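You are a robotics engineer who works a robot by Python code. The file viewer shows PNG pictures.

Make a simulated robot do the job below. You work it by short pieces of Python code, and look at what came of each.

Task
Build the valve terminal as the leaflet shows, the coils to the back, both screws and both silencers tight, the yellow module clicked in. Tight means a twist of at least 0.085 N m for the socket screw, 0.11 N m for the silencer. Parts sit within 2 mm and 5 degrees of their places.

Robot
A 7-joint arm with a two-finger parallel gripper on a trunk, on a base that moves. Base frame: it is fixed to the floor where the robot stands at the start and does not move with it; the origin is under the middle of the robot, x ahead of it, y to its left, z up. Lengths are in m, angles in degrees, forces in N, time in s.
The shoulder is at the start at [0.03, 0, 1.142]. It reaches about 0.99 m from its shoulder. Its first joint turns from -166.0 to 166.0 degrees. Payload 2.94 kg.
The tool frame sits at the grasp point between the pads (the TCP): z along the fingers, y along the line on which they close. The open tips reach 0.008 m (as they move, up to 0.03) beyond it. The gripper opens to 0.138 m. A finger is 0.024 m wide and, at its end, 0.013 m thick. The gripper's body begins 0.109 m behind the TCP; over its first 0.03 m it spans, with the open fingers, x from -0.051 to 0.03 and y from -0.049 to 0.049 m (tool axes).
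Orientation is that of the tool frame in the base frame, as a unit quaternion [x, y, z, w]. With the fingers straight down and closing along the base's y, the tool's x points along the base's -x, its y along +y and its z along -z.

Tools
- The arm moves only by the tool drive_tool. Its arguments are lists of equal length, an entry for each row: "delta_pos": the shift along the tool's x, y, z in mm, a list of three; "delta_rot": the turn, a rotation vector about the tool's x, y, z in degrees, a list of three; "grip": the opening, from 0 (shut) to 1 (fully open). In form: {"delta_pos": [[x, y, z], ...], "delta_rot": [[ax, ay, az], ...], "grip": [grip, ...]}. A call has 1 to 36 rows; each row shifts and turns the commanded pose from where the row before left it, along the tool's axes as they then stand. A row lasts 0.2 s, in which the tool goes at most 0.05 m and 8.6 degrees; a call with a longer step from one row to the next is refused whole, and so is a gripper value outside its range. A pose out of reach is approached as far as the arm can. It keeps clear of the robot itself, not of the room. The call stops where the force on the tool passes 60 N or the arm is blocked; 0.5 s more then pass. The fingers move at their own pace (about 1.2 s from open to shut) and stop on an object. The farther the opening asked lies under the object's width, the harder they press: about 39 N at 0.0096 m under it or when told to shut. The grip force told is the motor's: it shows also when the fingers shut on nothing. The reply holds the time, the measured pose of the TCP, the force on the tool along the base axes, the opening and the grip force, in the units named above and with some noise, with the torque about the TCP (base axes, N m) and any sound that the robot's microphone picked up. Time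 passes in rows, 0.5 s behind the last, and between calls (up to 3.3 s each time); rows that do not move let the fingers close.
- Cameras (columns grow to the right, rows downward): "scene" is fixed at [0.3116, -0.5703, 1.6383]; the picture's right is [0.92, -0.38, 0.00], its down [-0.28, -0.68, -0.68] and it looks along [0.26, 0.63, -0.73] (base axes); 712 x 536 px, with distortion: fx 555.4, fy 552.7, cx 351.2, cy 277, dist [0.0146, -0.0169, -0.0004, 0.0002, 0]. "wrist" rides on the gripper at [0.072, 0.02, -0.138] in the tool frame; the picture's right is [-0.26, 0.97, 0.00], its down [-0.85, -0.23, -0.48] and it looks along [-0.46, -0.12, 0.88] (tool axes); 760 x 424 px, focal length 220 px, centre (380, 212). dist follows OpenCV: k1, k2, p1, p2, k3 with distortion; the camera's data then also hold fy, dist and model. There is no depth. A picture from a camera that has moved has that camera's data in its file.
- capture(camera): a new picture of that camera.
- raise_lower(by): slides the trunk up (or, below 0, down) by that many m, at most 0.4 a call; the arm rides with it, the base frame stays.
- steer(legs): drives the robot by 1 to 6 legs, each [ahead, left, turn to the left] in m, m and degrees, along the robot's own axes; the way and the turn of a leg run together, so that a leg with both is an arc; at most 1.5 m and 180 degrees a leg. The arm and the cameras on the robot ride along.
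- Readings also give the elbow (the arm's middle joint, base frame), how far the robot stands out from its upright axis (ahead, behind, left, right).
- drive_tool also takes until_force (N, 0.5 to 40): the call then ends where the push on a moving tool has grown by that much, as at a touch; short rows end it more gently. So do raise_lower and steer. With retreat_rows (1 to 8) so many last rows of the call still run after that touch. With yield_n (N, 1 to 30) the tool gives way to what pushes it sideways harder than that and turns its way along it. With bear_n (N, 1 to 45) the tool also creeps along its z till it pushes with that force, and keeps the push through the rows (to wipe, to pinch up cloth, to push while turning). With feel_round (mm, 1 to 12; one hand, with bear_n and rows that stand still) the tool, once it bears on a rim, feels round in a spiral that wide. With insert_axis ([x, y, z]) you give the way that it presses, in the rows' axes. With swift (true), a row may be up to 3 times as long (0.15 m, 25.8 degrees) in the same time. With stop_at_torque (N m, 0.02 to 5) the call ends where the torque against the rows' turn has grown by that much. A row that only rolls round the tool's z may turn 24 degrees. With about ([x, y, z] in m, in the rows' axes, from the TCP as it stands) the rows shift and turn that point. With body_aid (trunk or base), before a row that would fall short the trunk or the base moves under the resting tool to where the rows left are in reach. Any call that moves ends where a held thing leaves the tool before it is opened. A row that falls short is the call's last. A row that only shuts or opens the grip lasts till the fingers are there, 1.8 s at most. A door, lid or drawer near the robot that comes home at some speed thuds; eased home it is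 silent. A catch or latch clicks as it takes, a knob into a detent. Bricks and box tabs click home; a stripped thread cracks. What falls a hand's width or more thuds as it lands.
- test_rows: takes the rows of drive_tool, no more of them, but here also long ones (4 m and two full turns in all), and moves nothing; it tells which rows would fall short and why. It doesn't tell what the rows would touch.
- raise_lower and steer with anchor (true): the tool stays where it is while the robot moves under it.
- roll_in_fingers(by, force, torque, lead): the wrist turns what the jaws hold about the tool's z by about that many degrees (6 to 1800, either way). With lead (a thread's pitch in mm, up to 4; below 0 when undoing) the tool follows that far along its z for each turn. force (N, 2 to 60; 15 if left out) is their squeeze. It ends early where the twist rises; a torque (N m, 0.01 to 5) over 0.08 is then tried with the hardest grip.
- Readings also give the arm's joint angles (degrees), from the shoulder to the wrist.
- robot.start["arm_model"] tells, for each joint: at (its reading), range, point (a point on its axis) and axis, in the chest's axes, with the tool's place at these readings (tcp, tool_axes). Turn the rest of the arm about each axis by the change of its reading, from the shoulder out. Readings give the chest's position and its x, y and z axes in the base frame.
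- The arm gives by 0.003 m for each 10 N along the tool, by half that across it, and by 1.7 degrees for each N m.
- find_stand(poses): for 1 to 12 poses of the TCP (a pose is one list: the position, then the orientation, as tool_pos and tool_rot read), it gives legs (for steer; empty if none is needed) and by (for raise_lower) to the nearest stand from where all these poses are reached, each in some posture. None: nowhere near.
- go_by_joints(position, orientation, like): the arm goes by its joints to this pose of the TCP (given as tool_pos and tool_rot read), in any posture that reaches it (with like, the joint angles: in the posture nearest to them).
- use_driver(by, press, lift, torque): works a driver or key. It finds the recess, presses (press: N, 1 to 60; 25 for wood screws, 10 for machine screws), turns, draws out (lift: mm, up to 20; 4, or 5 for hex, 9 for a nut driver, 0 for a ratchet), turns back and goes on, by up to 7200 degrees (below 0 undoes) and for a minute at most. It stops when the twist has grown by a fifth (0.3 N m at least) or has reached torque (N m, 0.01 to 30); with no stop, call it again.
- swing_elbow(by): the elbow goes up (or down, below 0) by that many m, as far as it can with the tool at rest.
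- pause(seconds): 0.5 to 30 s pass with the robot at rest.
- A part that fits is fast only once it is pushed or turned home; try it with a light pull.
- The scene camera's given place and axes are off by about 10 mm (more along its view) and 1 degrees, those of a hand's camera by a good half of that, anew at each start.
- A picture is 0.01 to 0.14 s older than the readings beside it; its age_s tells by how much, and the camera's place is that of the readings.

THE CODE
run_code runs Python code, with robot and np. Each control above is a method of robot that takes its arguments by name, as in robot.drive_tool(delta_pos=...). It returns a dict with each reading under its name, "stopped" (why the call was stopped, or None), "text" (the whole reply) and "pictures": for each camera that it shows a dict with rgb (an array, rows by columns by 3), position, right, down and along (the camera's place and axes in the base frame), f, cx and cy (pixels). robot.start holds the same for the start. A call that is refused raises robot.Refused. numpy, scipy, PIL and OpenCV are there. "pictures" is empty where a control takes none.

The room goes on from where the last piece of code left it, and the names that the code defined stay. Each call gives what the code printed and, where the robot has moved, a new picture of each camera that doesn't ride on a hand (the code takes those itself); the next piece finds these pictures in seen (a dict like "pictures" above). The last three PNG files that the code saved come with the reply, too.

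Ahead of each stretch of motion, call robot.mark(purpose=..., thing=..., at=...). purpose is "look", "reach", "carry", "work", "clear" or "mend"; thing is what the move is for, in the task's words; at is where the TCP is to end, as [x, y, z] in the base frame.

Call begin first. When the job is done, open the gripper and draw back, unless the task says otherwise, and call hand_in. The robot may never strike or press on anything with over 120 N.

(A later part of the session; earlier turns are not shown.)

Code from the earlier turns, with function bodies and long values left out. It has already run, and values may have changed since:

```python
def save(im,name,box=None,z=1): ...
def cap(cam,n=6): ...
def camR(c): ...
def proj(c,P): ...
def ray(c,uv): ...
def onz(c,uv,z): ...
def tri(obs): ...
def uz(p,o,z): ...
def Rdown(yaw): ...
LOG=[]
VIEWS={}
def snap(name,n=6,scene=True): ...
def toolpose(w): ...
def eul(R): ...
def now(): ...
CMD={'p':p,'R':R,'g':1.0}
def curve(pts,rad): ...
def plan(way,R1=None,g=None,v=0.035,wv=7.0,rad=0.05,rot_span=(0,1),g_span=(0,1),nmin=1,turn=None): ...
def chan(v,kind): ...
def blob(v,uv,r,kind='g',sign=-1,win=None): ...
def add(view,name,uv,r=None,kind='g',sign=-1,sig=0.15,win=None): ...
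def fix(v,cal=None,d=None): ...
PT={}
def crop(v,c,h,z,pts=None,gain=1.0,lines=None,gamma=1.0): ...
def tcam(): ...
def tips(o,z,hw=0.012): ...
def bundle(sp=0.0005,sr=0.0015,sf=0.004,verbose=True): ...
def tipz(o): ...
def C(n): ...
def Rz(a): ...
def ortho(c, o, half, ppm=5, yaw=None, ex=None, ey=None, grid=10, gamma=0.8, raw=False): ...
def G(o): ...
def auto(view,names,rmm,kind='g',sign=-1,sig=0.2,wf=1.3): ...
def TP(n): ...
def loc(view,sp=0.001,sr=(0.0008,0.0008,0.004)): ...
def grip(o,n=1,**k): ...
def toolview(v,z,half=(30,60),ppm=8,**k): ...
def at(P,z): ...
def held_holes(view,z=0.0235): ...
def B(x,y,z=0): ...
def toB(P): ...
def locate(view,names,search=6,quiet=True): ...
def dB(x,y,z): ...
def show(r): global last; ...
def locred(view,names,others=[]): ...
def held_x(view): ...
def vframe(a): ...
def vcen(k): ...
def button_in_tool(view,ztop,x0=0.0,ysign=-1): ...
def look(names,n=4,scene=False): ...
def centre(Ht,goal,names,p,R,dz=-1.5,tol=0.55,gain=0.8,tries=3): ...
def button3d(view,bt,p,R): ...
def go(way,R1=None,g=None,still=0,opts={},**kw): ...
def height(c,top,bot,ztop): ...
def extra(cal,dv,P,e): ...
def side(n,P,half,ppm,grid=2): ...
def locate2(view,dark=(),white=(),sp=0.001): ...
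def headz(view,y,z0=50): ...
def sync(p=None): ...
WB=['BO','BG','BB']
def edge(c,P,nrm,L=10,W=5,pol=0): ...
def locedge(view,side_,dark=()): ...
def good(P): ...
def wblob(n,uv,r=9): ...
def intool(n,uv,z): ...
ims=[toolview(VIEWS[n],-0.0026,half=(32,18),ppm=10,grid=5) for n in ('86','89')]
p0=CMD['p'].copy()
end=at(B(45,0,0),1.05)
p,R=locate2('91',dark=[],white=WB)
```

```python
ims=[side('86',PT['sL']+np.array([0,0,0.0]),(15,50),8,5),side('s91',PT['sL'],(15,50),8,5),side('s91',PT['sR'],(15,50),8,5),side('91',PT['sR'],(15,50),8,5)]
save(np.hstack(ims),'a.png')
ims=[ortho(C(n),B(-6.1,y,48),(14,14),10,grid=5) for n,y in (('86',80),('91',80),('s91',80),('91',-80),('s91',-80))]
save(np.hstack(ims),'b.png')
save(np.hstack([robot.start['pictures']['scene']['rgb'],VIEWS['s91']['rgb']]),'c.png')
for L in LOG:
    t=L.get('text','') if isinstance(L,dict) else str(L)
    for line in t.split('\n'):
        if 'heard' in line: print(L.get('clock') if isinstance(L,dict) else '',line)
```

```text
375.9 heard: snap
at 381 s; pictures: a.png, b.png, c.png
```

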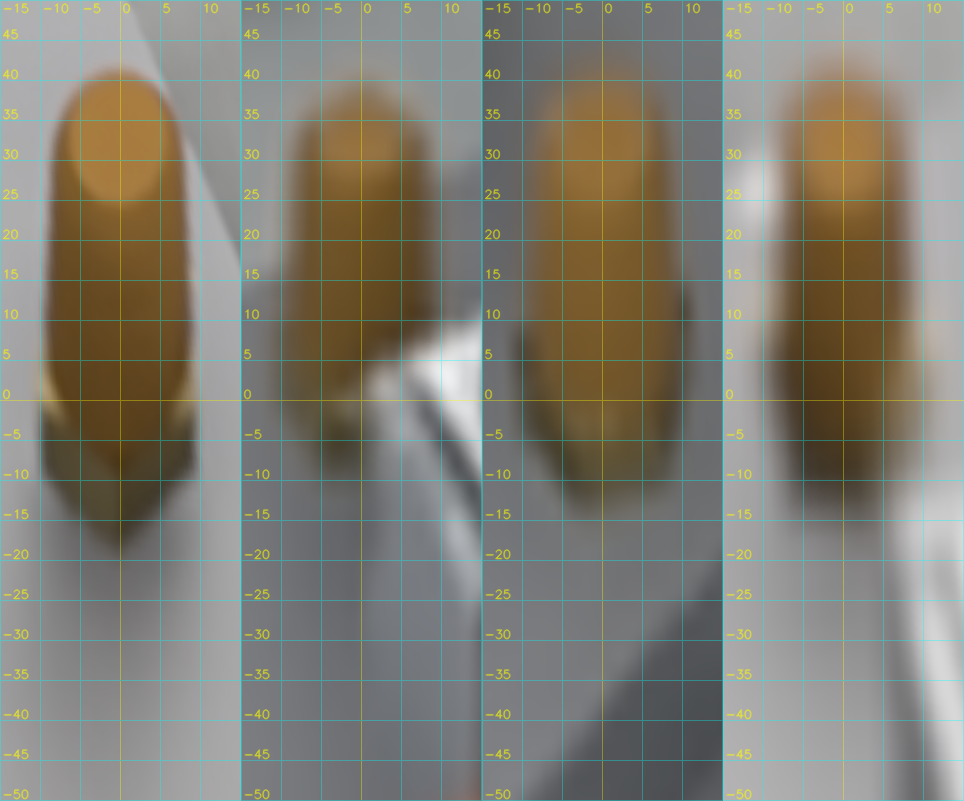

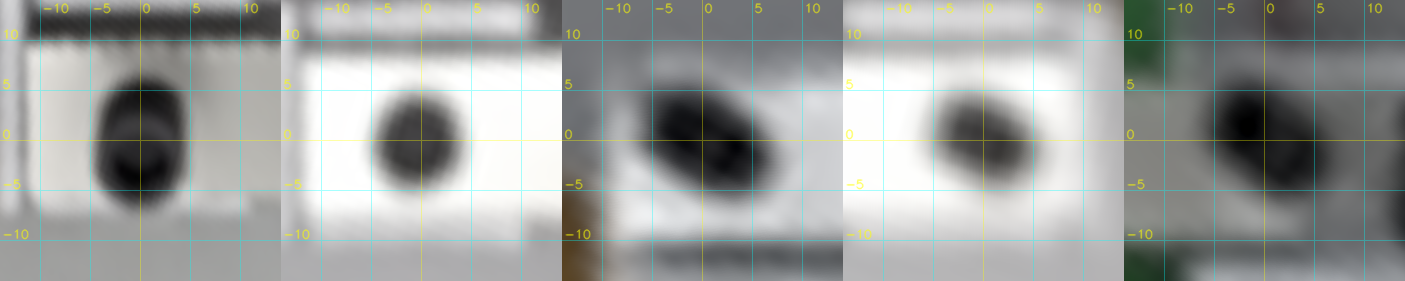

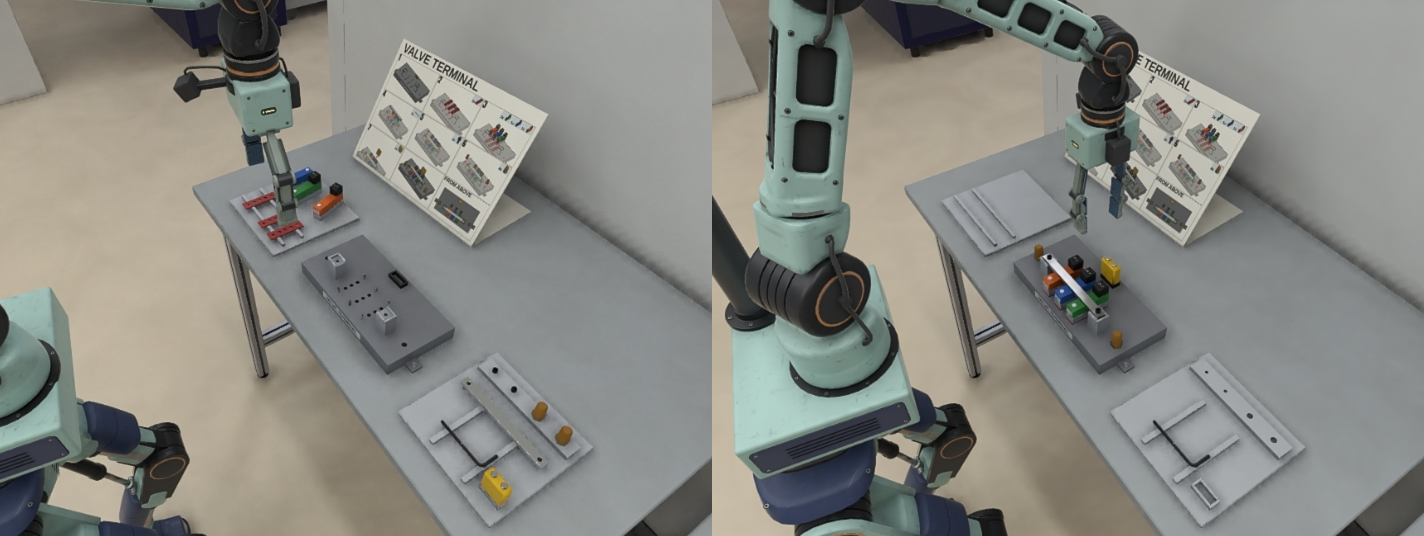

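Request:
hand_in()

```text
Handed in.
```

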